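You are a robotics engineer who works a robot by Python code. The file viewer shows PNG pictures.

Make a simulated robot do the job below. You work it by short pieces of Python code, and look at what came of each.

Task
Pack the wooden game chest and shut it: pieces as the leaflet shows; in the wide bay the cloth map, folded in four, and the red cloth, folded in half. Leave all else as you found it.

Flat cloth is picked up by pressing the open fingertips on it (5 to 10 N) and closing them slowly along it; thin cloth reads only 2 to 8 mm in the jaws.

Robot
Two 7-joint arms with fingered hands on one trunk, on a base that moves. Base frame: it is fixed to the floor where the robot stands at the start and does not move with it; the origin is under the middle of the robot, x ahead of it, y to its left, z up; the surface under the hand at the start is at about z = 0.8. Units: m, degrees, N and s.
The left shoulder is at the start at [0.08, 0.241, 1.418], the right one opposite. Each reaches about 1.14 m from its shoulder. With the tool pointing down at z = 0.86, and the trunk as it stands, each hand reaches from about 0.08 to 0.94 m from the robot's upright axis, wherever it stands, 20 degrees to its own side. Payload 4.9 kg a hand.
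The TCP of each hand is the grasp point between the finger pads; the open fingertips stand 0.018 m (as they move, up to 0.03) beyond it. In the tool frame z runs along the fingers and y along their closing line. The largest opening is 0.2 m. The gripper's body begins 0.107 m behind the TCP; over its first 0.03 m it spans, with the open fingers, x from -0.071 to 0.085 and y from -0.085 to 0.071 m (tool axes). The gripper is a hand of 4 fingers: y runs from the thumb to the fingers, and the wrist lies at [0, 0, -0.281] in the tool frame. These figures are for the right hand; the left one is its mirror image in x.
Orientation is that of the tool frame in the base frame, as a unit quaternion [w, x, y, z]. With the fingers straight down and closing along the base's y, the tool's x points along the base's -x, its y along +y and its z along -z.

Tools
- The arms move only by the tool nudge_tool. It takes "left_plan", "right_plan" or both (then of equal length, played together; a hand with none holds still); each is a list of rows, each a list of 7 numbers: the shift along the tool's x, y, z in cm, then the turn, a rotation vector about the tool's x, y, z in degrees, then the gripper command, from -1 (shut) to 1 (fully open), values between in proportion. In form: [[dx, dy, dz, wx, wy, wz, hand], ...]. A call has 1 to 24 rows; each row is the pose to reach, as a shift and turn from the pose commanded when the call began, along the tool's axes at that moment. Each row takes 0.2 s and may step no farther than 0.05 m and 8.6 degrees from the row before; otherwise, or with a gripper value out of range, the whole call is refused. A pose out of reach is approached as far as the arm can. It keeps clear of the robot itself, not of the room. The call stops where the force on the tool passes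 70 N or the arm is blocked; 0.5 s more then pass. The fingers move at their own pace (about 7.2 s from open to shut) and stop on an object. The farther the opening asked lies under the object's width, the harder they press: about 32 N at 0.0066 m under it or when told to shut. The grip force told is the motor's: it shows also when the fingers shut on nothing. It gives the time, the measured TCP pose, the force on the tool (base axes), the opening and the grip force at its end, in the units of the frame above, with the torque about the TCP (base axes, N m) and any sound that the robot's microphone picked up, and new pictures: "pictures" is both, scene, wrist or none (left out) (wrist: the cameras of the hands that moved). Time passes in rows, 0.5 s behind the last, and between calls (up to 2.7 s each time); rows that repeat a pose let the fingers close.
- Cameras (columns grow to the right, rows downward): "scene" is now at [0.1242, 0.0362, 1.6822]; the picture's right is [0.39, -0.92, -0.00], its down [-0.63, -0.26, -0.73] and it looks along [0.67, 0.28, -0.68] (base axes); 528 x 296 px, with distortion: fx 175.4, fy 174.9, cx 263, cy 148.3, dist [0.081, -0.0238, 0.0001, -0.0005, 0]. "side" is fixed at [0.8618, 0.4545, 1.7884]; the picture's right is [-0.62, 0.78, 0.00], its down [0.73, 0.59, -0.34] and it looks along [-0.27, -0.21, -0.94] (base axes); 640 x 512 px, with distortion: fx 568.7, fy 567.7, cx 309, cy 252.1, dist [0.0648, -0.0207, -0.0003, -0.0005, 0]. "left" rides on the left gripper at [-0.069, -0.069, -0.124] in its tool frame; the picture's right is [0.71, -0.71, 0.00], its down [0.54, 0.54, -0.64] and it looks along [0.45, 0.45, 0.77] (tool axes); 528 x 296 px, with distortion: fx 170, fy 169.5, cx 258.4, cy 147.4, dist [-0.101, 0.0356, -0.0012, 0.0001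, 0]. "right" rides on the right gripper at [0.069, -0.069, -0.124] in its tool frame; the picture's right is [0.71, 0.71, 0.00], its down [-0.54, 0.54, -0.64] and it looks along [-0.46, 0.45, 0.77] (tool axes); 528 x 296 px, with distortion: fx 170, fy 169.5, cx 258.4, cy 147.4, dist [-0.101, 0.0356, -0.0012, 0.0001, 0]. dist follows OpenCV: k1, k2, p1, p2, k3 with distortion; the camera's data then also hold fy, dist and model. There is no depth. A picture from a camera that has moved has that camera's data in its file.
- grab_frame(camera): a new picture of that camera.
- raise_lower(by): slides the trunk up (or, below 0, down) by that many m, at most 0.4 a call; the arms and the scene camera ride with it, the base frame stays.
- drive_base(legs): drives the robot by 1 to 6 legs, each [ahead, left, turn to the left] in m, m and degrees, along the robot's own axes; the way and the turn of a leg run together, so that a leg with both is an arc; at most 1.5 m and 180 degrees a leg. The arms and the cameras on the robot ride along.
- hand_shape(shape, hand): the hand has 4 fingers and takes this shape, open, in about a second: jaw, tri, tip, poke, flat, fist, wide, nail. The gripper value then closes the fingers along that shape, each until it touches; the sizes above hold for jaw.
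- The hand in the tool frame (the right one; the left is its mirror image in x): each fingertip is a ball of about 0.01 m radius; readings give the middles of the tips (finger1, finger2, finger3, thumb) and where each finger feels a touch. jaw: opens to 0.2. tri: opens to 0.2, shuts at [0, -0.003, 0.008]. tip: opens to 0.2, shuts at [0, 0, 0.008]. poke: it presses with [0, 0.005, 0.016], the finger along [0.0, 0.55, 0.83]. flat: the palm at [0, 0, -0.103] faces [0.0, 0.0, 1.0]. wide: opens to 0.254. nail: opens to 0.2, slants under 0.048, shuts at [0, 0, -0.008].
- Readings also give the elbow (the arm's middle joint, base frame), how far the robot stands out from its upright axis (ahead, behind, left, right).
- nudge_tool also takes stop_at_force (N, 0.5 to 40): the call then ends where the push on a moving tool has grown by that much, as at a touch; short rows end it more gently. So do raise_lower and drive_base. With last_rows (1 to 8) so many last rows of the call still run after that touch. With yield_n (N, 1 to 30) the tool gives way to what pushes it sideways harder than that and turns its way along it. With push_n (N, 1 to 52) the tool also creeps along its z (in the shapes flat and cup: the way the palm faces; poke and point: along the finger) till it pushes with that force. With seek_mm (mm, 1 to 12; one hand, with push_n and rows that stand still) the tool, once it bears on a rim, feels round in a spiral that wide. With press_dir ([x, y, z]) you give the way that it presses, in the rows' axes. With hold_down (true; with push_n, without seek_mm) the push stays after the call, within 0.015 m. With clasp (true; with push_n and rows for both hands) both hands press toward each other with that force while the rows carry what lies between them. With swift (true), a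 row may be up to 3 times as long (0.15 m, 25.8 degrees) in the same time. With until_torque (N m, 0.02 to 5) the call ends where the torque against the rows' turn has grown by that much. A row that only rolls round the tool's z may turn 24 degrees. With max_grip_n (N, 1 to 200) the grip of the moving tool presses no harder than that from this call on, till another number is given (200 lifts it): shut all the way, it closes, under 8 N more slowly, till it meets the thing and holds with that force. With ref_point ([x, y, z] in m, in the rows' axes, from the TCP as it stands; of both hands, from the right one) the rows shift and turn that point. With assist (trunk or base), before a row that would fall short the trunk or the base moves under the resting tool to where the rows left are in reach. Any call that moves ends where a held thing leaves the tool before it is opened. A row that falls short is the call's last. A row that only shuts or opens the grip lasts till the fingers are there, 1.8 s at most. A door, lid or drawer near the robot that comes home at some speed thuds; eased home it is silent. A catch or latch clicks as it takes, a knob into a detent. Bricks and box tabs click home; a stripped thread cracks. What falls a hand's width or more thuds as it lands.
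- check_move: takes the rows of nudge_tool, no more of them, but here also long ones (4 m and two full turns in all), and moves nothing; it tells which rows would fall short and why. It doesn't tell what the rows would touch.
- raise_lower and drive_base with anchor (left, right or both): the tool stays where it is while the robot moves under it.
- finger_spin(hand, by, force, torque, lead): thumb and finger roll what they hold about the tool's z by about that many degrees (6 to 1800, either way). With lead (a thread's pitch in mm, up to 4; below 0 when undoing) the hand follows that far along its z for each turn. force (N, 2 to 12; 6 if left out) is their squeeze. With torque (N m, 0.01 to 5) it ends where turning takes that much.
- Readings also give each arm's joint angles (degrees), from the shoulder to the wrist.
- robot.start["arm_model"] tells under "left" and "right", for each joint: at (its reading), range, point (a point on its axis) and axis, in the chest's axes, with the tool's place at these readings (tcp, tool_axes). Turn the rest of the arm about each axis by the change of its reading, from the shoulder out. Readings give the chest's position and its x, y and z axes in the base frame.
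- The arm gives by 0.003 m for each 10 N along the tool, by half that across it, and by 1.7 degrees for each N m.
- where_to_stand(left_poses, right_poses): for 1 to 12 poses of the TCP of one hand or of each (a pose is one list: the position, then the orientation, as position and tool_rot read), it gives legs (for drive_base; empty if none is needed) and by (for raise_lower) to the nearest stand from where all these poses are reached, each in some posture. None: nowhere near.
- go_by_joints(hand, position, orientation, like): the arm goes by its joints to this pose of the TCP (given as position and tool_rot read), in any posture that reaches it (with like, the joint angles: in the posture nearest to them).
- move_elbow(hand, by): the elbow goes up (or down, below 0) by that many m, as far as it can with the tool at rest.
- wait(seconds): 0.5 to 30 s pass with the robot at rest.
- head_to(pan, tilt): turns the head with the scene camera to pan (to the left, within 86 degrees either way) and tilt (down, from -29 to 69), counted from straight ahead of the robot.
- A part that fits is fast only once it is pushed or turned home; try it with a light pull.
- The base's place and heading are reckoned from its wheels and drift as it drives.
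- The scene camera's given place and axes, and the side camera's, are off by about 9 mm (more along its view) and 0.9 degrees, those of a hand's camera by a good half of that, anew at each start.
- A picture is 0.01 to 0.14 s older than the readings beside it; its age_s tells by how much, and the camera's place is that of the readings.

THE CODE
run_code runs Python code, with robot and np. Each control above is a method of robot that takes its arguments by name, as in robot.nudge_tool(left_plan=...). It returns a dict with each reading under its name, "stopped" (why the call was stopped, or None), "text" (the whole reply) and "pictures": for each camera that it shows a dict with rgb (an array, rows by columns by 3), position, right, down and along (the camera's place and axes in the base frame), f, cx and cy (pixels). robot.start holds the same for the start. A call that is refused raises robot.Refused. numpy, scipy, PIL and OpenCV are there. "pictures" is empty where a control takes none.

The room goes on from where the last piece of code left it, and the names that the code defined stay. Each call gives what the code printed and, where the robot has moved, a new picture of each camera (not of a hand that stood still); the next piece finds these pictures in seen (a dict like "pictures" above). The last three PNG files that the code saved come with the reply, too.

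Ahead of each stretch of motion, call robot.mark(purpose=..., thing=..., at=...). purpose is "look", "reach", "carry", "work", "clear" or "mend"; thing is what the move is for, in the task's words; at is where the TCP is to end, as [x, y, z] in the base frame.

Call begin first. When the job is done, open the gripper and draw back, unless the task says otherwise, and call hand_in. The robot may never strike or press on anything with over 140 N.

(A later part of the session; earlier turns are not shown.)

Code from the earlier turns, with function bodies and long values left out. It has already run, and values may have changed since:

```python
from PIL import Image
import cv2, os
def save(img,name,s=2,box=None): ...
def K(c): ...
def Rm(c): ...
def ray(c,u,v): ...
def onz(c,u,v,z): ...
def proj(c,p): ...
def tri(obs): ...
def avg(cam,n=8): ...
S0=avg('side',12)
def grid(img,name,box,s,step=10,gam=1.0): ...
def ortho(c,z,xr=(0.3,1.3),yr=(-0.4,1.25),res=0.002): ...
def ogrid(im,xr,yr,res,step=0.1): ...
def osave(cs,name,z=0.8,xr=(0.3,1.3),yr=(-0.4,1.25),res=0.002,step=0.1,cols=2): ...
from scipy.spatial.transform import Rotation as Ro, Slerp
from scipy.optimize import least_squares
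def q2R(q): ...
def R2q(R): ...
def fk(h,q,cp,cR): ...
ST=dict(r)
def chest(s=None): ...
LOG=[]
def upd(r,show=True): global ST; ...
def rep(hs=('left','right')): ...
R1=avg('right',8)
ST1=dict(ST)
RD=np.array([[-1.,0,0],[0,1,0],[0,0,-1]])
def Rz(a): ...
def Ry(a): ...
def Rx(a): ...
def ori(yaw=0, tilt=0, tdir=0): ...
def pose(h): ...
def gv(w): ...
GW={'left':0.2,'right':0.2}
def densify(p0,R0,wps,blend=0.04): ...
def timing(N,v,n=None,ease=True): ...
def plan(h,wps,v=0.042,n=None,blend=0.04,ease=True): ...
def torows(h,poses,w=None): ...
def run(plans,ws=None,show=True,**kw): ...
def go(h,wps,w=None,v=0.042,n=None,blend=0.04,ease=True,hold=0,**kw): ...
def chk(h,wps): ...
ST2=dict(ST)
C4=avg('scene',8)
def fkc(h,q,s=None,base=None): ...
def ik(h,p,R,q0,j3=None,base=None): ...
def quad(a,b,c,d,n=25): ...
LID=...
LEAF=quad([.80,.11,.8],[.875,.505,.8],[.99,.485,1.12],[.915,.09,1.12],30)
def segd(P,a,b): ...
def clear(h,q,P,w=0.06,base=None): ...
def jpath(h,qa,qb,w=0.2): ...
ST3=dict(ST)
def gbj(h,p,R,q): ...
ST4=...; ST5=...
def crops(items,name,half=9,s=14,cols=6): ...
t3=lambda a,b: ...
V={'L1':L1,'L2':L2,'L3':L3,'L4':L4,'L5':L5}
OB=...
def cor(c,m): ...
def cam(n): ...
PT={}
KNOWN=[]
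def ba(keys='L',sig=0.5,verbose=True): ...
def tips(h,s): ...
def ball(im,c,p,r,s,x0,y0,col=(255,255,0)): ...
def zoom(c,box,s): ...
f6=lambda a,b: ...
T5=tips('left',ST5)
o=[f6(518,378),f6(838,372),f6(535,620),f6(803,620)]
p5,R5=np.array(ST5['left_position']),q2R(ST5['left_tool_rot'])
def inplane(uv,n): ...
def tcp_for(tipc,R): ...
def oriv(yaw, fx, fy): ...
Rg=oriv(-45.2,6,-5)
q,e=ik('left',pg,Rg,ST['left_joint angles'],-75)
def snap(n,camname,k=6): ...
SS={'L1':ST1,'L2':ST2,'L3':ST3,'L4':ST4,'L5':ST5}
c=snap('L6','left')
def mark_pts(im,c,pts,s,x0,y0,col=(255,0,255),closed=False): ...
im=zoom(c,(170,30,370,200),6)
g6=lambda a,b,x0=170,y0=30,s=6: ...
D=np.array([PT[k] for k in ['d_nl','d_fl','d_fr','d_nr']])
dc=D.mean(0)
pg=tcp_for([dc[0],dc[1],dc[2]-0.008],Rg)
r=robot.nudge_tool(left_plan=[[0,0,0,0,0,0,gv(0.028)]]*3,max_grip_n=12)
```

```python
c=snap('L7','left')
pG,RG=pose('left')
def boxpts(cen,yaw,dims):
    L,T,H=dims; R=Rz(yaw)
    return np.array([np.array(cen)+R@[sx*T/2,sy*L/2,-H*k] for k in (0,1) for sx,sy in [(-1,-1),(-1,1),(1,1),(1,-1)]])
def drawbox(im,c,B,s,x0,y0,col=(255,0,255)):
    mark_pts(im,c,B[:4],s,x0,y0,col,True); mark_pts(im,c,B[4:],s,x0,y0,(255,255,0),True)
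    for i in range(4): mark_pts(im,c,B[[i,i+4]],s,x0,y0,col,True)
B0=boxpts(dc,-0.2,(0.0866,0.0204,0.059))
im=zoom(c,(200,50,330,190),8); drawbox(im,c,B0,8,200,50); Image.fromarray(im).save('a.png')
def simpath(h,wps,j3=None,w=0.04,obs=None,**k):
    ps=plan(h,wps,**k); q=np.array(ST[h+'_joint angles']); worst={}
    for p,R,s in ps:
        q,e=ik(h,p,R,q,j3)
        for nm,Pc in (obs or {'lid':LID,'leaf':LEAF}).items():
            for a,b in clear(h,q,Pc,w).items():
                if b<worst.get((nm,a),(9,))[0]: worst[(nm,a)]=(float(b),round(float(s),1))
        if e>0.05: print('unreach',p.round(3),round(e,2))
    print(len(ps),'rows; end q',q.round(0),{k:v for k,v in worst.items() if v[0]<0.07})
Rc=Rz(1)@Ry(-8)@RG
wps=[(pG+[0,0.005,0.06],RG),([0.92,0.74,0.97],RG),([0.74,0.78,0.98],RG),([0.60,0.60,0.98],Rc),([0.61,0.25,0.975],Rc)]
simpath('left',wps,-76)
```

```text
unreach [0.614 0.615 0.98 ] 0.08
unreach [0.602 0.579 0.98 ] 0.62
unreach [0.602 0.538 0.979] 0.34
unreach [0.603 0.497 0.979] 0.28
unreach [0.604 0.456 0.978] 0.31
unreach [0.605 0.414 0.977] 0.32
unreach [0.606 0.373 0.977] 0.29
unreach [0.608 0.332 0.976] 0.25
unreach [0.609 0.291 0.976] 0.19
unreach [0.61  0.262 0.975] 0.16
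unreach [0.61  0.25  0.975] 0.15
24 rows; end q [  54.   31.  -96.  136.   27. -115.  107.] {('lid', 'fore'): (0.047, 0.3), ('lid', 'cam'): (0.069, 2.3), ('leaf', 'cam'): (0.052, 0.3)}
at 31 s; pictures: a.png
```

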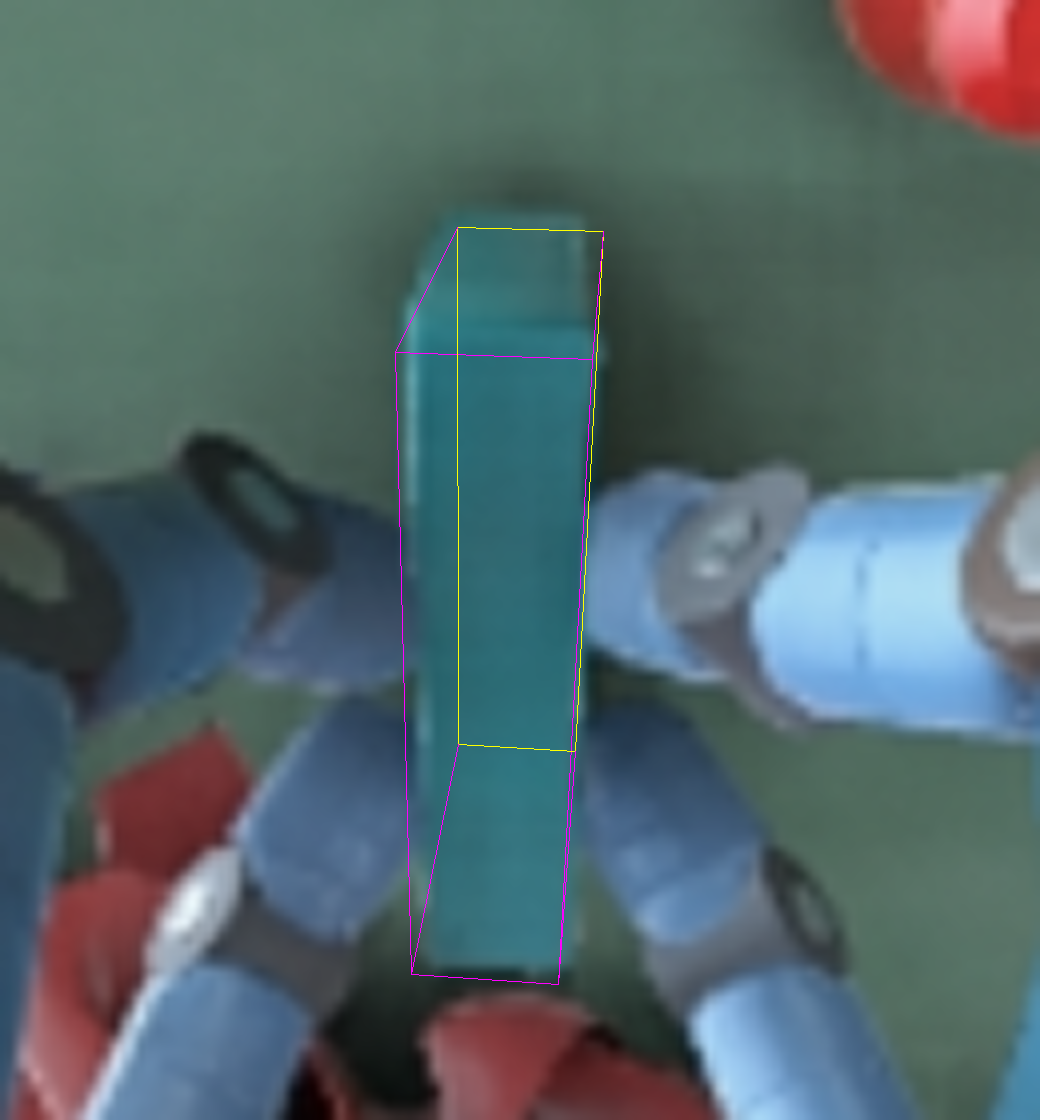

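```python
Rc=Rz(1)@Ry(-3)@RG
wps=[(pG+[0,0.005,0.06],RG),([0.92,0.735,0.96],RG),([0.75,0.775,0.97],RG),([0.655,0.62,0.97],RG),([0.66,0.23,0.96],Rc)]
simpath('left',wps,-85)
robot.mark(purpose="carry",thing="teal deck",at=[0.705,0.211,0.885])
r=go('left',wps,w=0.028,v=0.043)
c=snap('L8','left',8); snap('S8','side',8); snap('C8','scene',8)
save(c['rgb'],'a.png',3); print(ST['left_fingertips'],ST.get('left_touch'))
```

```text
24 rows; end q [  43.   34.  -85.  125.   34. -113.  107.] {('lid', 'fore'): (0.05, 0.3), ('lid', 'cam'): (0.065, 2.4), ('lid', 'fing'): (0.06, 3.9), ('leaf', 'cam'): (0.052, 0.3)}
t 36.8 stopped: None base [0.1309, 0.1988, -0.3] chest [0.1398, 0.1966, 1.4172]
left [0.6617, 0.2289, 0.9607] [0.089, 0.38, 0.921, -0.011] F [0.1, -1.3, 0.6] w 0.0345 g 12.1 q [42.3, 51.6, -94.6, 124.7, 46.8, -100.6, 121.8] elb [0.501, 0.641, 1.137]
['left_touch: [[-0.0167, -0.0026, 0.0061], [0.0029, 0.0163, 0.0057], [0.0178, 0.0032, 0.007], [-0.0053, -0.0183, 0.0058]]']
[[-0.0215, 0.0018, 0.006], [-0.0017, 0.0227, 0.0065], [0.0213, -0.0016, 0.0065], [-0.0009, -0.0233, 0.005]] [[-0.0167, -0.0026, 0.0061], [0.0029, 0.0163, 0.0057], [0.0178, 0.0032, 0.007], [-0.0053, -0.0183, 0.0058]]
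at 37 s; pictures: scene, left, side, a.png
```

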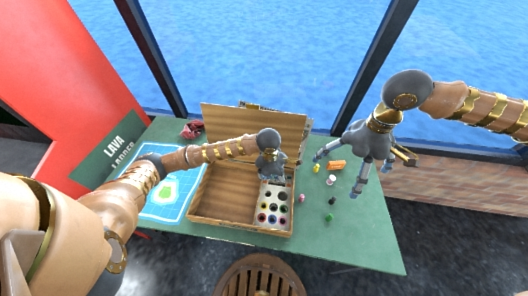

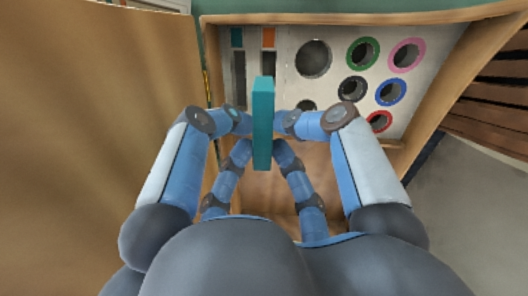

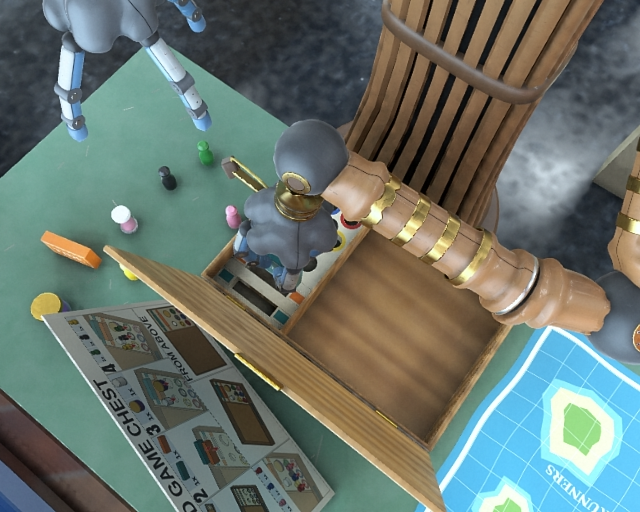

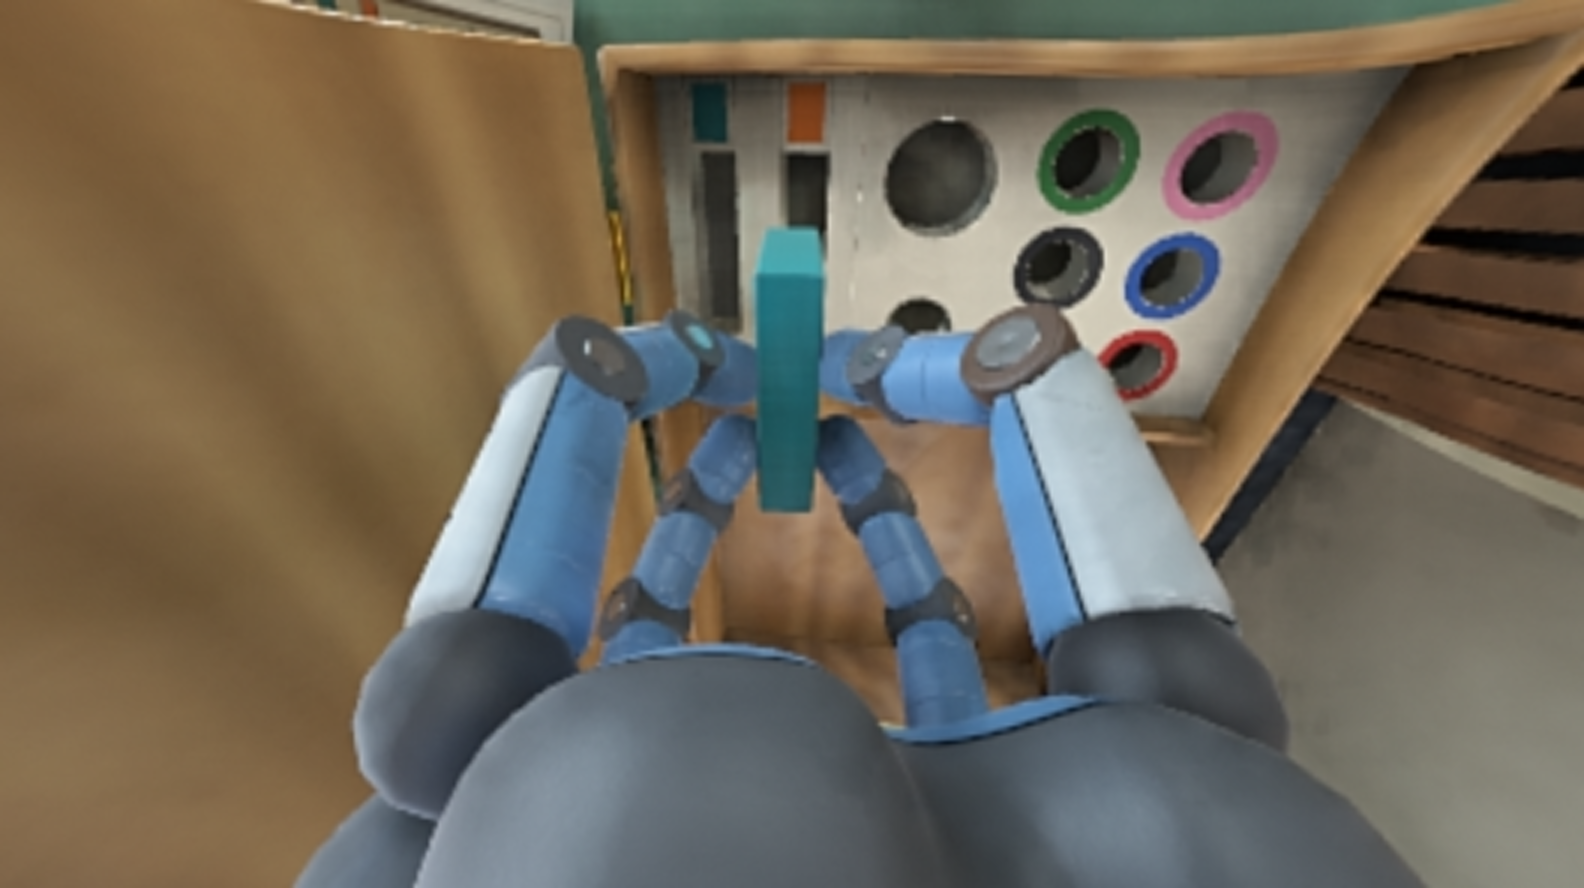

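```python
V['S0']=S0; V['R1']=R1; V['C4']=C4; SS['R1']=ST1
osave([cam('L8')],'a.png',z=0.837,xr=(0.44,0.76),yr=(0.11,0.30),res=0.0003,step=0.02,cols=1)
grid(V['L8']['rgb'],'b.png',(225,20,300,180),9,5)
osave([cam('R1'),cam('C4')],'c.png',z=0.837,xr=(0.44,0.76),yr=(0.11,0.30),res=0.0004,step=0.02,cols=2)
```

```text
at 37 s; pictures: a.png, b.png, c.png
```

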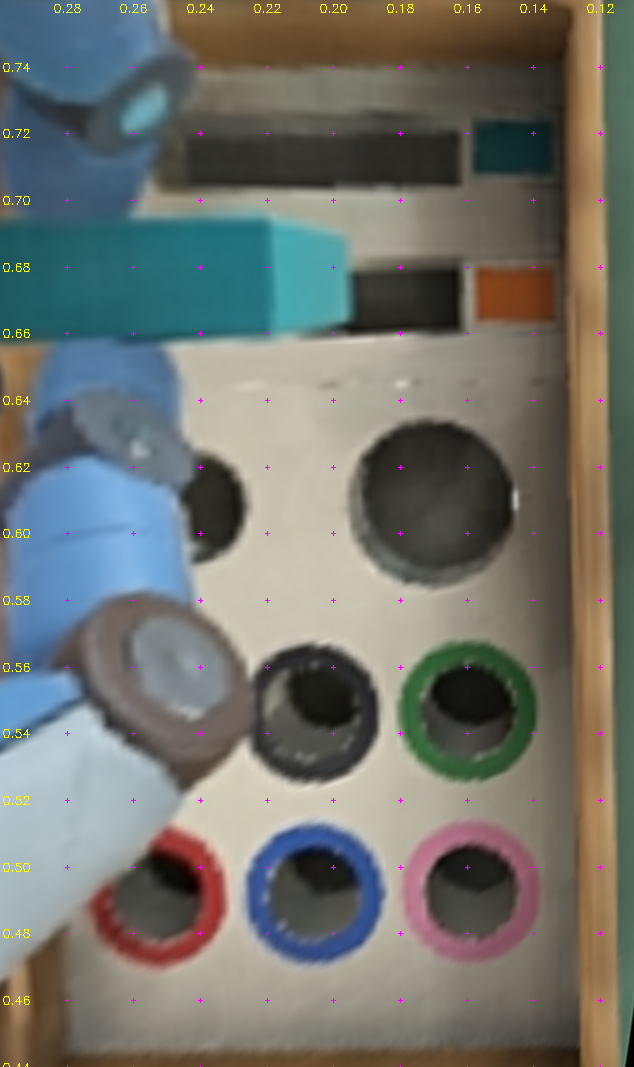

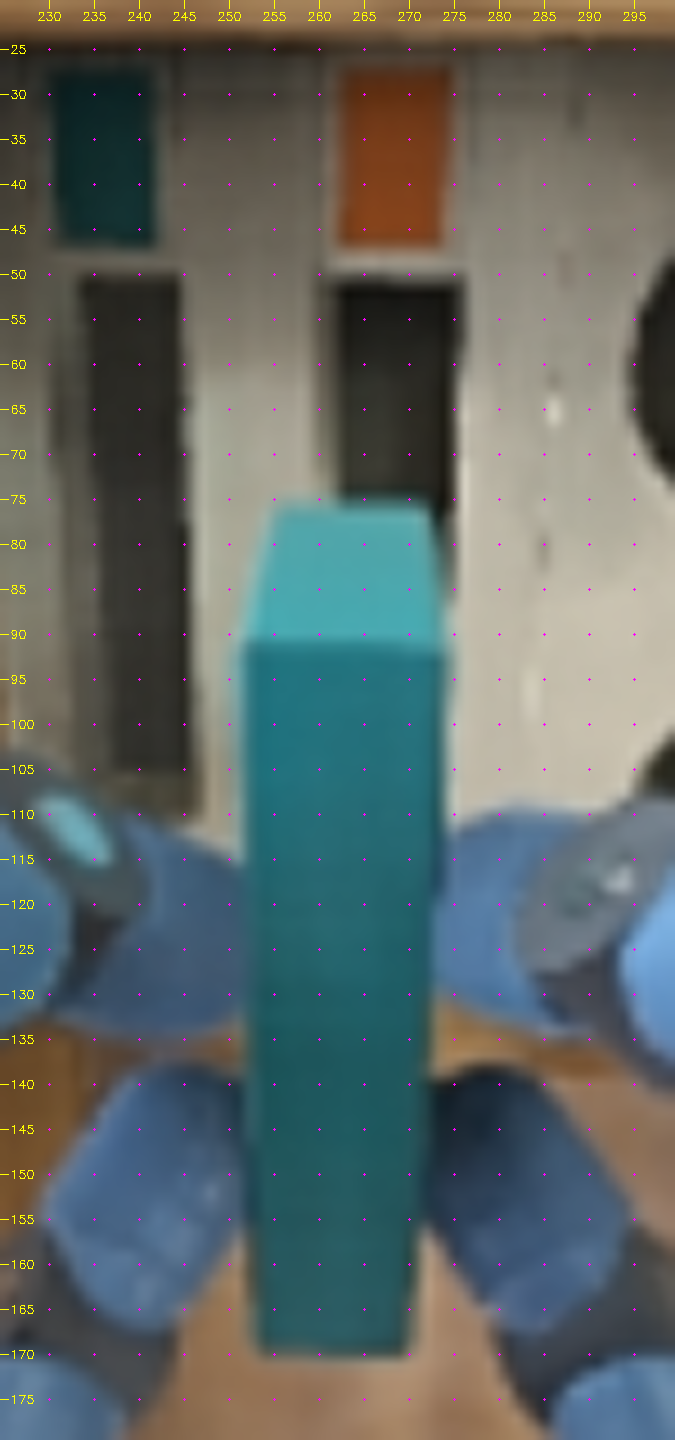

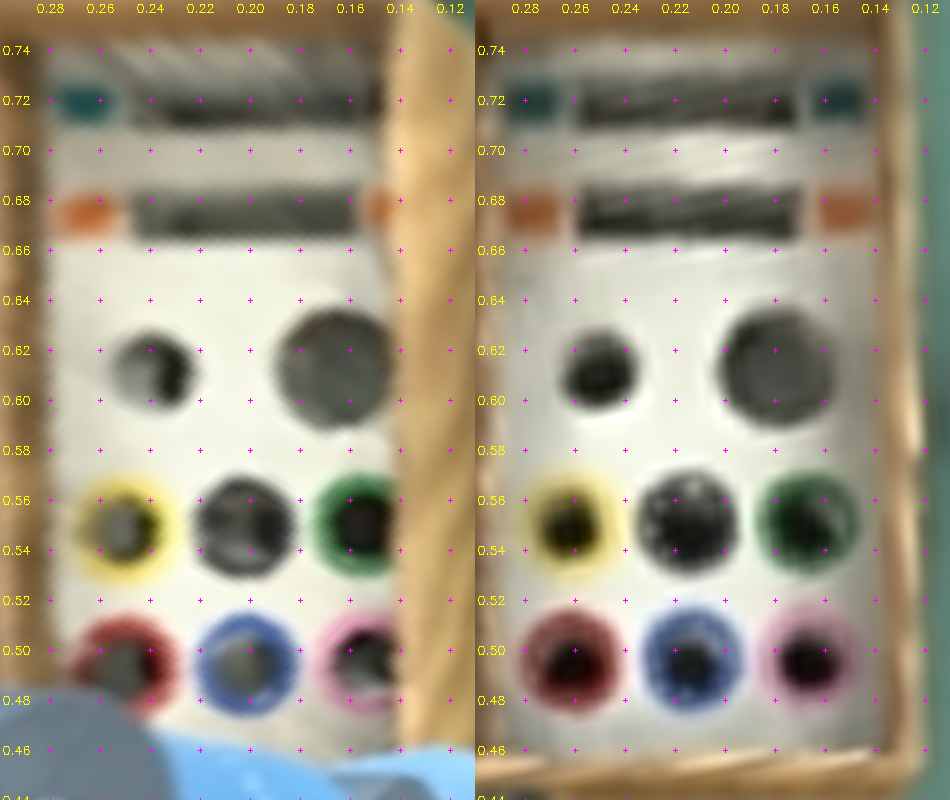

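```python
def fitbox(c,h,obs,dims,cen0,R0,sp=0.004,sr=4):
    L,T,H=dims; loc=np.array([[sx*T/2,sy*L/2,-H*k] for k in (0,1) for sx,sy in [(-1,-1),(-1,1),(1,1),(1,-1)]])
    def f(x):
        B=cen0+x[:3]+loc@(Ro.from_rotvec(x[3:]).as_matrix()@R0).T
        return np.concatenate([(proj(c,B[i])[0]-uv)/0.4 for i,uv in obs.items()]+[x[:3]/sp,x[3:]/np.radians(sr)])
    s=least_squares(f,np.zeros(6),x_scale=0.01); print('shift',(s.x[:3]*1000).round(1),'rot',np.degrees(s.x[3:]).round(1),'res',(s.fun[:-6]*.4).round(1))
    return cen0+s.x[:3],Ro.from_rotvec(s.x[3:]).as_matrix()@R0,loc
p8,R8=pose('left')
cen0=p8+R8@RG.T@(dc-pG); Rd0=R8@RG.T@Rz(-0.2)
obsd={3:(251.3,90.7),0:(274.3,91.3),2:(252.8,170.3),1:(269.8,170.2),7:(255,75.2),4:(272.3,75.7)}
for H in (0.059,0.056):
    cen,Rd,loc=fitbox(cam('L8'),'left',obsd,(0.0866,0.020,H),cen0,Rd0)
    print(cen.round(4),Rd.round(3),(cen+Rd@[0,0,-H]).round(4))
# side camera cross-check of the orange deck's size
for z in (0.856,0.859):
    Q=[onz(S0,u,v,z) for u,v in [(46.3,229.8),(39.8,239.5),(84.5,258.5),(90.2,248.2)]]
    print(np.round(Q,4),[round(np.linalg.norm(Q[i]-Q[i-1]),4) for i in range(4)])
print(onz(S0,101.7,259.8,0.8),onz(S0,95.8,269.3,0.8))
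```

```text
shift [-1.2 -2.6 -0.3] rot [-0.3 -3.8 -0.1] res [-0.8  0.1  0.8 -0.1 -0.6 -0.5  0.6  0.1 -0.4  0.3  0.4  0.1]
[0.6615 0.2262 0.9603] [[ 0.994 -0.011 -0.112]
 [ 0.012  1.     0.007]
 [ 0.112 -0.008  0.994]] [0.6681 0.2258 0.9017]
shift [-1.3 -2.9  0.3] rot [-0.8 -3.7 -0.1] res [-0.9  0.1  0.9 -0.1 -0.6 -0.6  0.6  0.  -0.6  0.4  0.5  0.2]
[0.6614 0.2259 0.9609] [[ 0.994 -0.01  -0.112]
 [ 0.012  1.     0.015]
 [ 0.112 -0.016  0.994]] [0.6677 0.2251 0.9053]
[[ 0.8494 -0.1429  0.856 ]
 [ 0.8688 -0.1379  0.856 ]
 [ 0.8457 -0.0529  0.856 ]
 [ 0.8264 -0.0591  0.856 ]] [np.float64(0.0868), np.float64(0.02), np.float64(0.0881), np.float64(0.0203)]
[[ 0.8494 -0.141   0.859 ]
 [ 0.8687 -0.136   0.859 ]
 [ 0.8458 -0.0513  0.859 ]
 [ 0.8266 -0.0575  0.859 ]] [np.float64(0.0866), np.float64(0.0199), np.float64(0.0878), np.float64(0.0202)]
[ 0.82728359 -0.05742948  0.8       ] [ 0.84672167 -0.05246131  0.8       ]
at 37 s; pictures: none, as the robot has not moved
```

```python
HD=0.058
cen,Rd,loc=fitbox(cam('L8'),'left',obsd,(0.0866,0.0205,HD),cen0,Rd0)
HELD={'p':R8.T@(cen+Rd@[0,0,-HD]-p8),'R':R8.T@Rd}   # bottom centre and axes of the piece, tool frame
def tool_for(bot,Robj,held=None):
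    held=held or HELD; R=Robj@held['R'].T; return np.array(bot,float)-R@held['p'],R
Rins=Rz(0.9)@Ry(-9)
pH,RH=tool_for([0.7145,0.2073,0.845],Rins); print(pH,np.degrees(np.arccos(-RH[2,2])))
pE,RE=tool_for([0.716,0.2073,0.825],Rins)
q,e=ik('left',pE,RE,ST['left_joint angles'],-95); print(q.round(0),clear('left',q,LID,0.02))
r=go('left',[(pH+[-0.008,0.003,0.02],RH),(pH,RH)],w=0.028,v=0.018,blend=0.012)
c=snap('L9','left',8); snap('S9','side',8)
grid(c['rgb'],'a.png',(205,30,320,185),8,5)
osave([c],'b.png',z=0.837,xr=(0.44,0.76),yr=(0.11,0.30),res=0.0003,step=0.02,cols=1)
```

```text
shift [-1.2 -2.6 -0.4] rot [-0.4 -3.7 -0.1] res [-1.1  0.1  1.1 -0.  -0.8 -0.7  0.8 -0.  -0.6  0.4  0.6  0.2]
[0.70555943 0.20983894 0.90283338] 12.357347623122195
[ 42.  43. -95. 114.  35. -95. 113.] {'up': np.float64(0.247), 'fore': np.float64(0.108), 'wr': np.float64(0.054), 'body': np.float64(0.026), 'cam': np.float64(0.071), 'fing': np.float64(0.005)}
t 38.4 stopped: None base [0.1309, 0.1988, -0.3] chest [0.14, 0.1963, 1.4175]
left [0.7055, 0.2103, 0.9032] [0.105, 0.378, 0.92, 0.004] F [-1.2, -2.0, 0.8] w 0.0345 g 11.8 q [38.9, 50.1, -96.6, 114.9, 40.9, -93.7, 118.8] elb [0.506, 0.619, 1.127]
['left_touch: [[-0.0167, -0.0036, 0.0058], [0.0032, 0.0171, 0.0052], [0.0179, 0.0034, 0.0061], [-0.0043, -0.0186, 0.0056]]']
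at 38 s; pictures: scene, left, side, a.png, b.png
```

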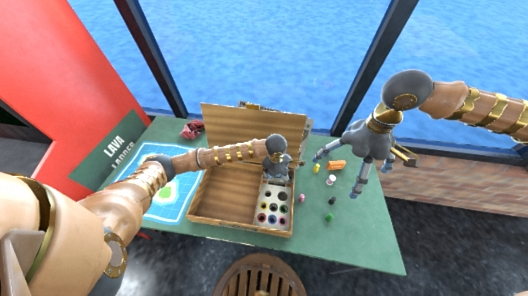

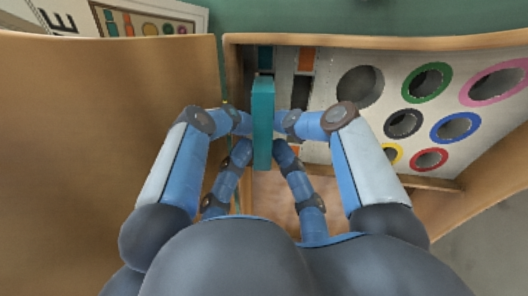

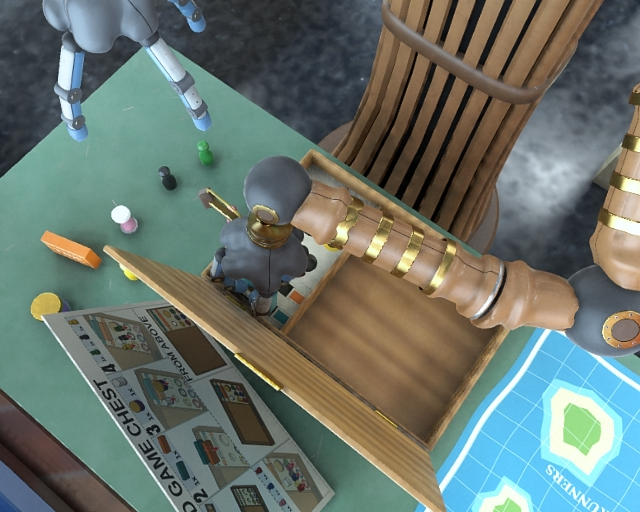

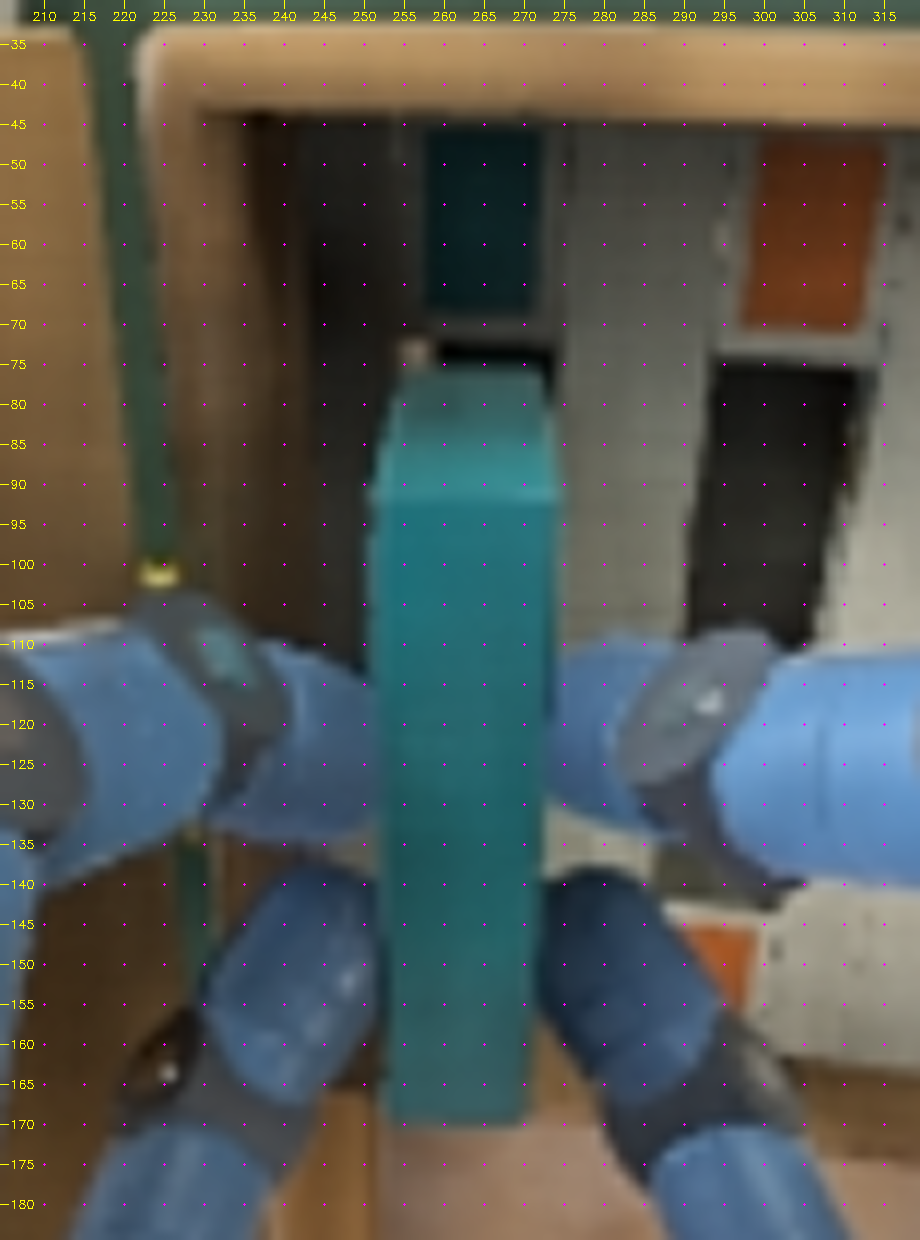

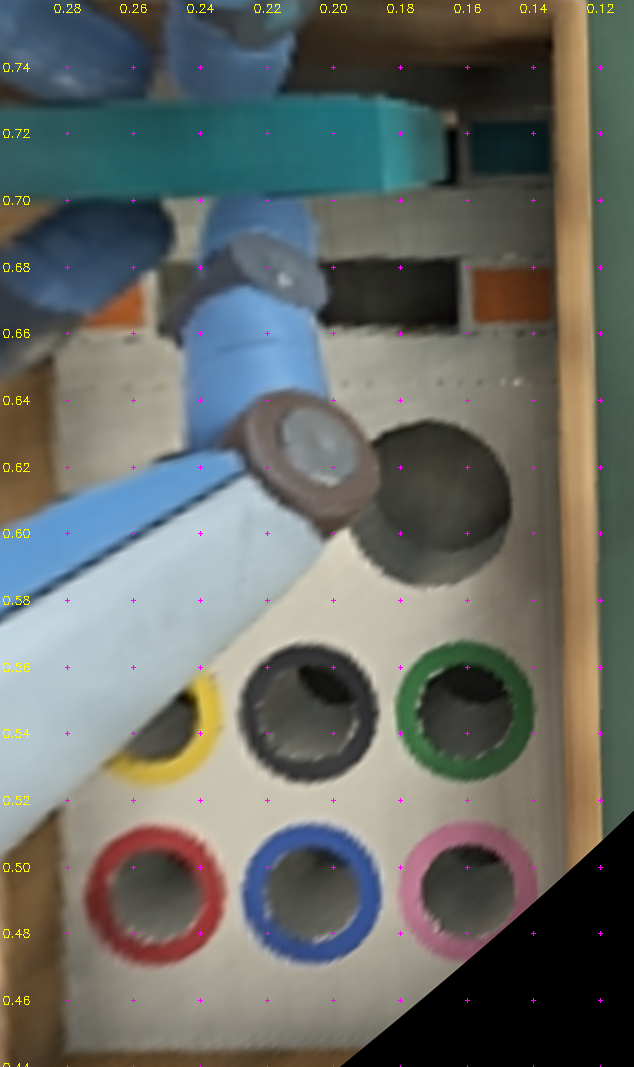

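```python
p1,_=tool_for([0.7151,0.2077,0.837],Rins); p2,_=tool_for([0.7162,0.2077,0.824],Rins)
r=go('left',[(p1,RH),(p2,RH)],w=0.028,v=0.005,blend=0.002,stop_at_force=5)
print(p2); c=snap('L10','left',6); grid(c['rgb'],'a.png',(205,30,320,185),8,5)
```

```text
t 40.1 stopped: None base [0.1309, 0.1988, -0.3] chest [0.1398, 0.1963, 1.4173]
left [0.7071, 0.2099, 0.8817] [0.11, 0.377, 0.92, 0.002] F [0.5, -1.4, 0.7] w 0.0345 g 12.0 q [39.8, 49.4, -98.7, 113.3, 39.1, -90.8, 118.3] elb [0.5, 0.62, 1.122]
['left_touch: [[-0.0163, -0.0026, 0.0045], [0.0032, 0.0169, 0.0055], [0.0167, 0.003, 0.0072], [-0.0056, -0.0191, 0.0062]]']
[0.70725943 0.21023894 0.88183338]
at 40 s; pictures: scene, left, side, a.png
```

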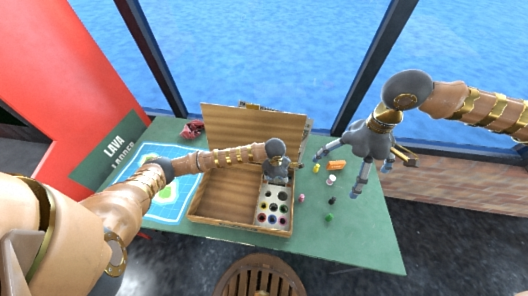

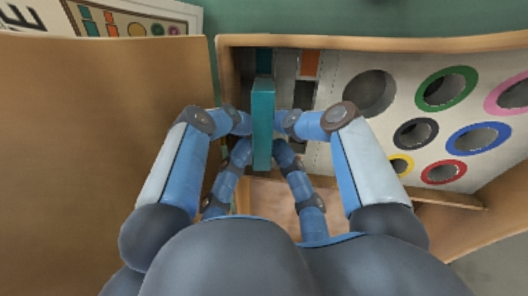

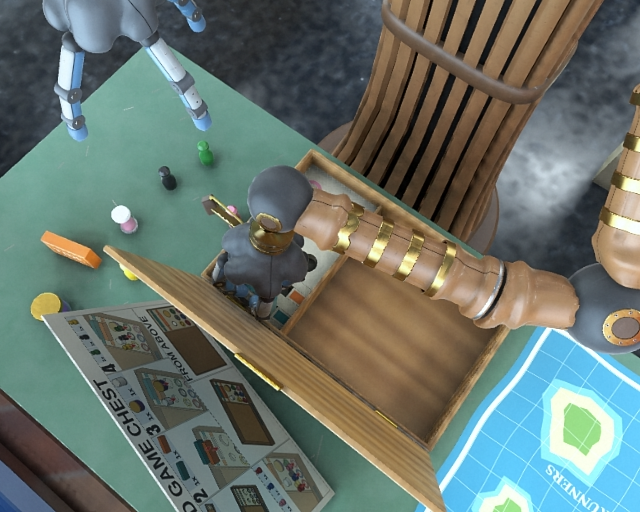

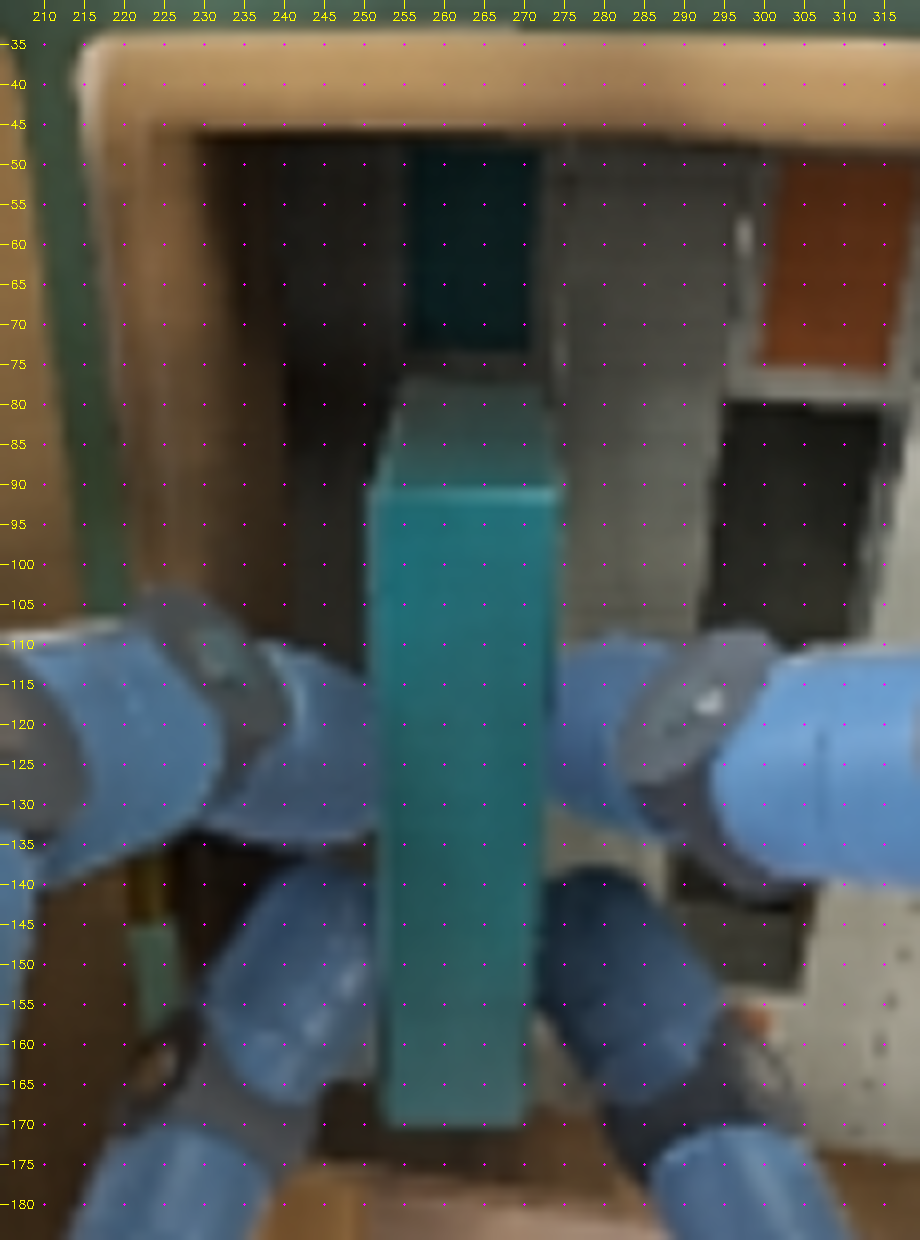

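```python
robot.mark(purpose="clear",thing="teal deck",at=[0.695,0.215,0.94])
def grip(h,w,n=1,**kw):
    r=robot.nudge_tool(**{h+'_plan':[[0,0,0,0,0,0,gv(w)]]*n},**kw); GW[h]=w; upd(r,False); LOG.append(r['text'])
    print('grip',h,ST[h+'_width'],ST[h+'_grip_force'],ST[h+'_position'],'F',ST[h+'_contact_force'],r['stopped'],r.get(h+'_touch'),[l for l in r['text'].split('\n') if 'sound' in l]); return r
r=grip('left',0.043,2); print(ST['left_fingertips'])
c=snap('L11','left',6); grid(c['rgb'],'a.png',(205,30,320,185),8,5)
```

```text
grip left 0.0407 0.0 [0.707, 0.2098, 0.8821] F [-0.2, -2.2, 1.9] None [None, [-0.0041, 0.0352, 0.0067], None, None] []
[[-0.0253, 0.0033, 0.0076], [-0.0015, 0.0249, 0.0063], [0.0265, -0.0017, 0.0072], [-0.0005, -0.0269, 0.0075]]
at 42 s; pictures: scene, left, side, a.png
```

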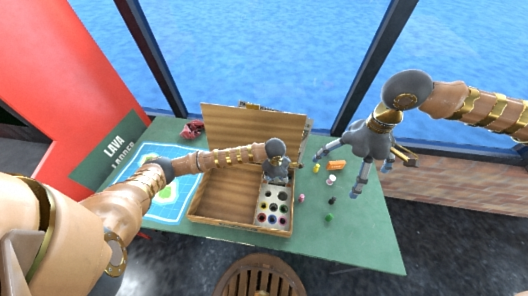

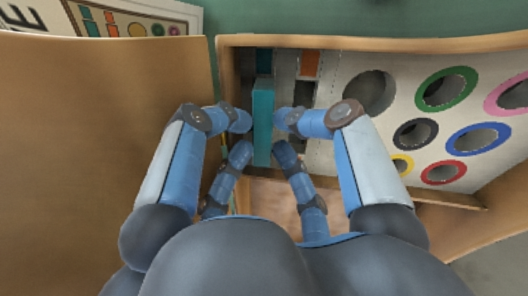

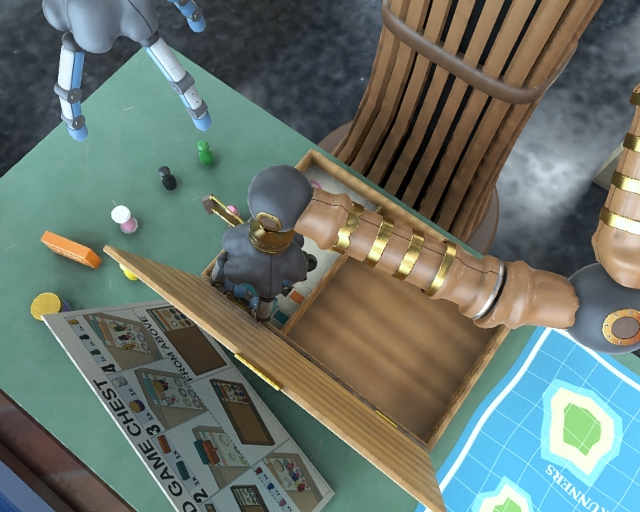

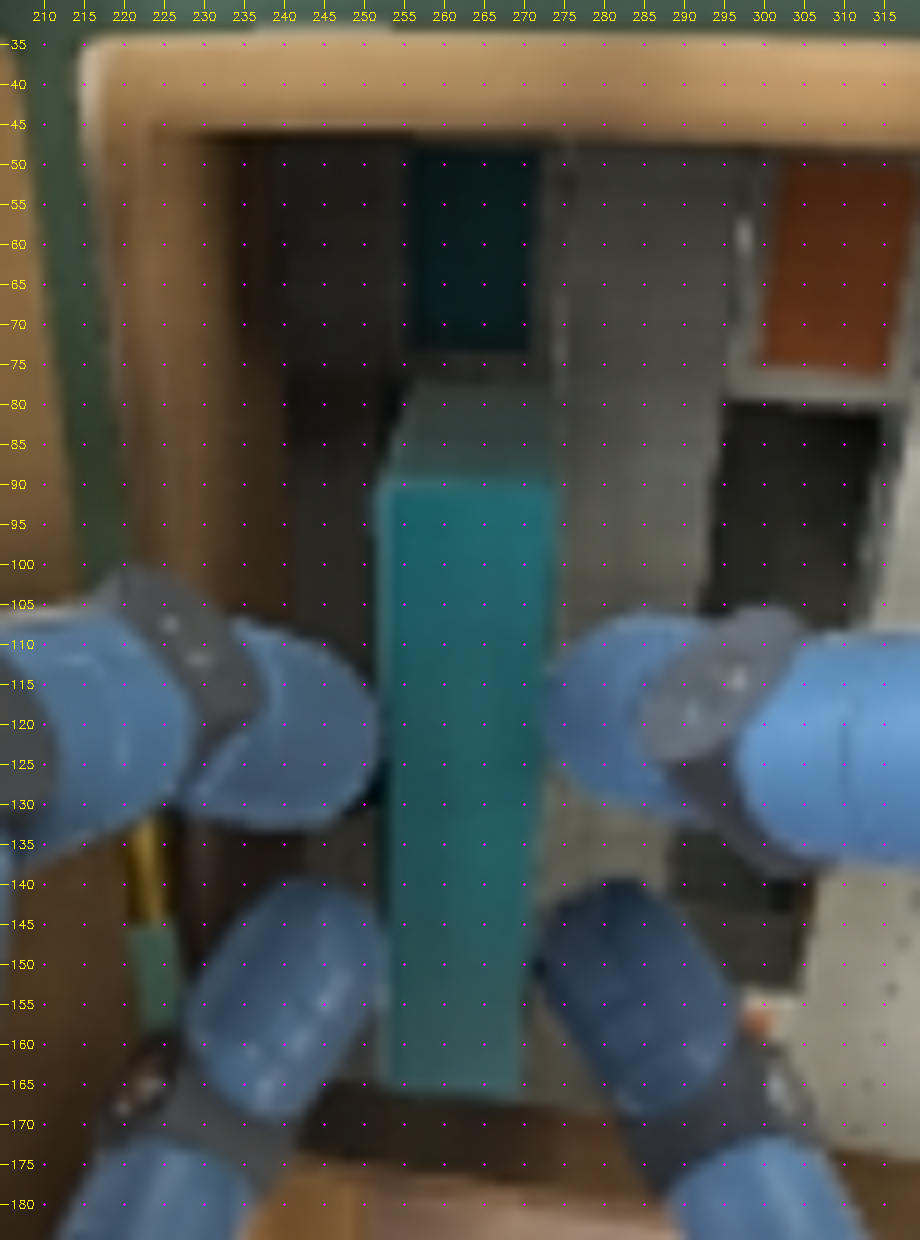

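```python
p,R=pose('left')
r=go('left',[(p+[-0.001,0,0.018],R),(p+[-0.025,0.015,0.05],R)],w=0.043,v=0.02,blend=0.008)
c=snap('L12','left',8); snap('S12','side',8); grid(c['rgb'],'a.png',(195,10,320,165),8,5)
```

```text
t 43.2 stopped: None base [0.1309, 0.1988, -0.3] chest [0.1397, 0.1964, 1.417]
left [0.6821, 0.225, 0.9319] [0.111, 0.377, 0.92, 0.003] F [0.1, -1.4, 0.6] w 0.043 g 0.0 q [42.2, 50.8, -97.3, 121.5, 41.6, -96.8, 120.7] elb [0.498, 0.637, 1.131]
at 43 s; pictures: scene, left, side, a.png
```

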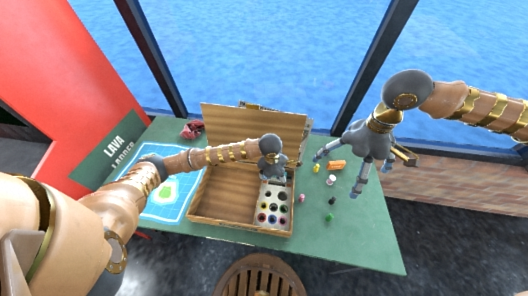

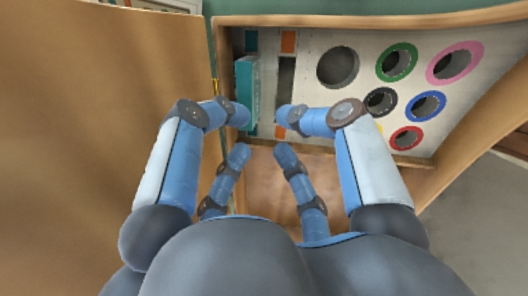

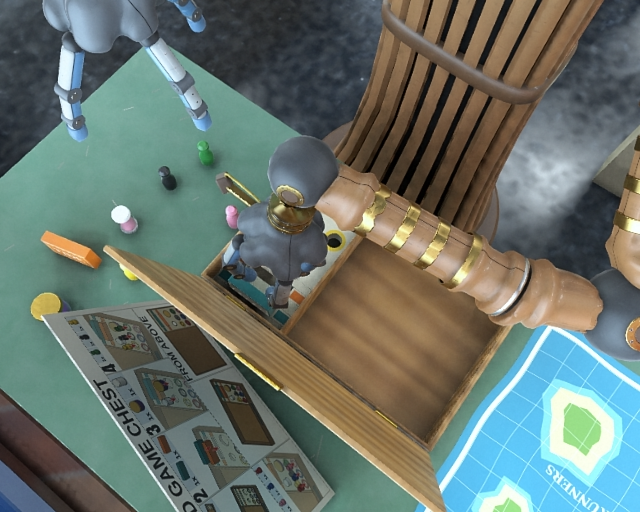

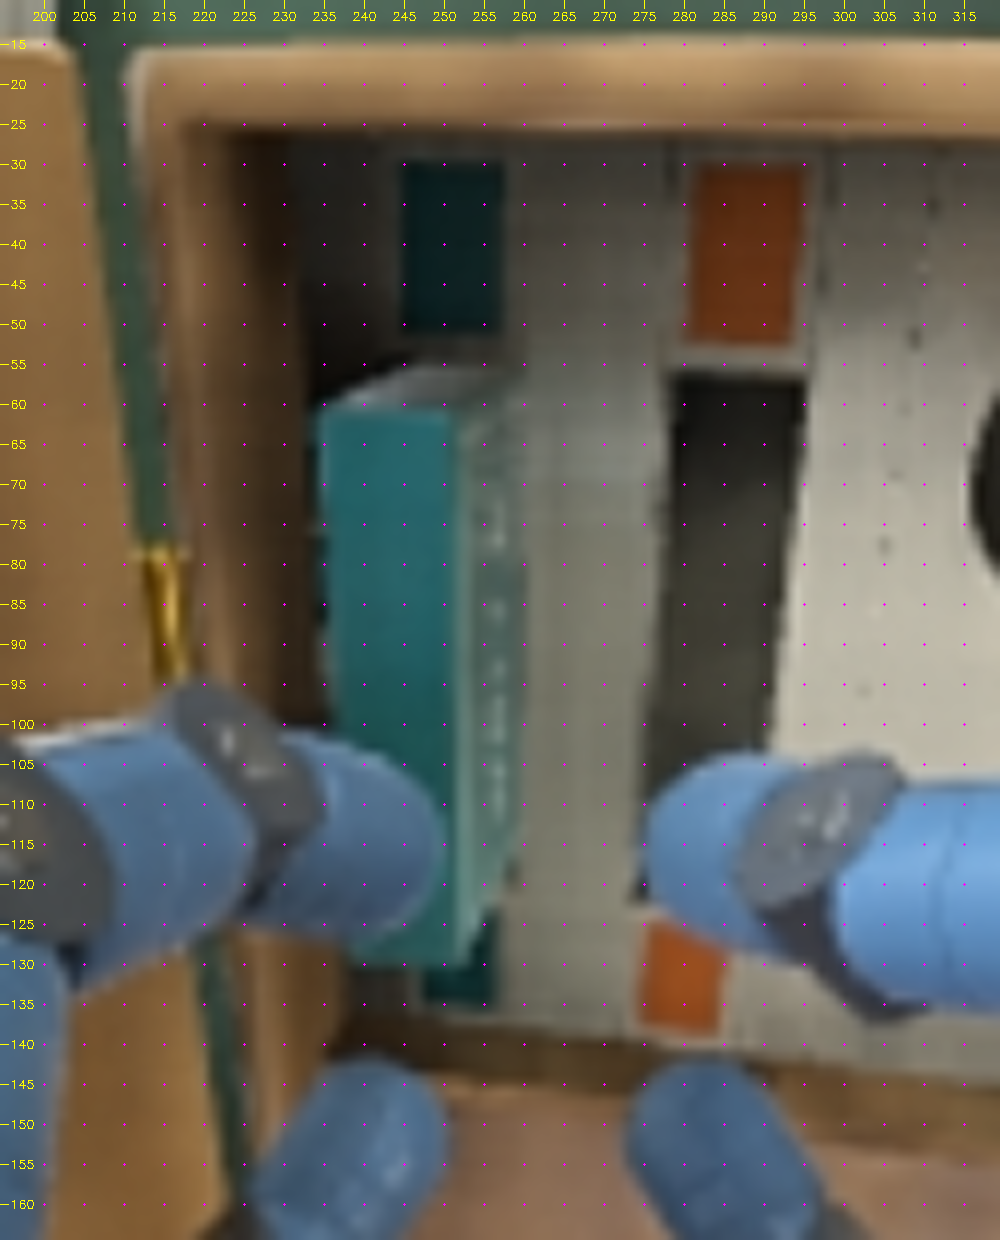

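```python
for nm,ob in {'deck_fr':[('L12',234.2,60.2),('L11',251.3,89.3)],'deck_nr':[('L12',251.5,60.5),('L11',273.8,90)],'deck_nl':[('L12',253,130.5),('L11',269.8,167)],
  'rim_in':[('L12',217,25),('L11',222.7,45.8),('L9',229,43.3),('L8',*t3(617,67))],'rim_out':[('L12',210.5,15.5),('L11',214.5,34),('L9',222,33)],
  'ormark':[('L12',280.3,52.5),('L11',298.7,75.3),('L9',297,70.5),('L8',262,47)]}.items():
    p,e=tri([(cam(n),u,v) for n,u,v in ob]); print(nm,p.round(4),e)
for z in (0.866,0.870,0.874,0.878):
    a,b=onz(cam('L12'),251.5,60.5,z),onz(cam('L12'),253,130.5,z); print(z,a.round(4),b.round(4),np.linalg.norm(a-b).round(4))
```

```text
deck_fr [0.7158 0.1603 0.8965] [array([ 2.1, -1.3]), array([-2.7,  1.7])]
deck_nr [0.6988 0.1596 0.8967] [array([ 1.9, -1.6]), array([-2.5,  2. ])]
deck_nl [0.6986 0.2414 0.8868] [array([ 1.8, -0.8]), array([-2.2,  1. ])]
rim_in [0.7388 0.1315 0.883 ] [array([-0.2, -0.5]), array([ 0.2, -0.2]), array([ 0.8, -0.2]), array([-0.5,  0.9])]
rim_out [0.7463 0.124  0.8793] [array([-0.2,  0.2]), array([-0.,  0.]), array([ 0.2, -0.2])]
ormark [0.6794 0.1577 0.8395] [array([-0.4, -0.1]), array([0.3, 0. ]), array([ 0.1, -0.2]), array([0.1, 0.3])]
0.866 [0.708  0.1652 0.866 ] [0.7057 0.2549 0.866 ] 0.0897
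0.87 [0.7071 0.1647 0.87  ] [0.7048 0.2526 0.87  ] 0.088
0.874 [0.7061 0.1641 0.874 ] [0.7038 0.2503 0.874 ] 0.0862
0.878 [0.7051 0.1636 0.878 ] [0.7029 0.248  0.878 ] 0.0844
at 43 s; pictures: none, as the robot has not moved
```

```python
def go2(wl,wr,ws,v=0.043,n=None,blend=0.04,**kw):
    if n is None: n=max(len(plan('left',wl,v,blend=blend)),len(plan('right',wr,v,blend=blend)))
    return run({'left':plan('left',wl,v,n,blend),'right':plan('right',wr,v,n,blend)},ws,**kw)
p,R=pose('left')
Rb=oriv(-45,13,-6)
wl=[([0.66,0.30,0.97],R),([0.655,0.62,0.97],RG),([0.75,0.775,0.98],RG),([0.95,0.70,0.97],Rb)]
simpath('left',wl,-85)
wr=[([0.80,-0.085,0.99],ori(45))]
simpath('right',wr,-86,w=0.2)
robot.mark(purpose="reach",thing="orange deck",at=[0.847,-0.097,0.86])
r=go2(wl,wr,{'left':0.04,'right':0.05})
snap('R2','right',8); snap('L13','left',8); snap('S13','side',8); snap('C13','scene',8)
save(V['R2']['rgb'],'a.png',3); save(V['L13']['rgb'],'b.png',3); save(V['R1']['rgb'],'c.png',3)
```

```text
21 rows; end q [ 59.  70. -85.  70.  74. -74.  55.] {('lid', 'cam'): (0.051, 3.4), ('lid', 'fing'): (0.041, 0.2)}
8 rows; end q [ 55.  64. -86. 103.  66. -99. -90.] {}
t 48.6 stopped: None base [0.1309, 0.1988, -0.3] chest [0.1409, 0.1984, 1.417]
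left [0.9498, 0.7007, 0.9694] [0.122, 0.385, 0.915, -0.006] F [-1.1, -1.1, -0.7] w 0.0411 g 0.2 q [58.7, 70.3, -84.5, 71.1, 73.0, -74.7, 55.7] elb [0.471, 0.777, 1.27]
right [0.799, -0.0843, 0.9908] [0.001, -0.383, 0.924, 0.0] F [0.2, 0.0, 1.9] w 0.0505 g 0.0 q [53.7, 81.9, -101.3, 103.5, 79.1, -80.8, -83.7] elb [0.506, -0.377, 1.346]
at 49 s; pictures: scene, right, left, side, a.png, b.png, c.png
```

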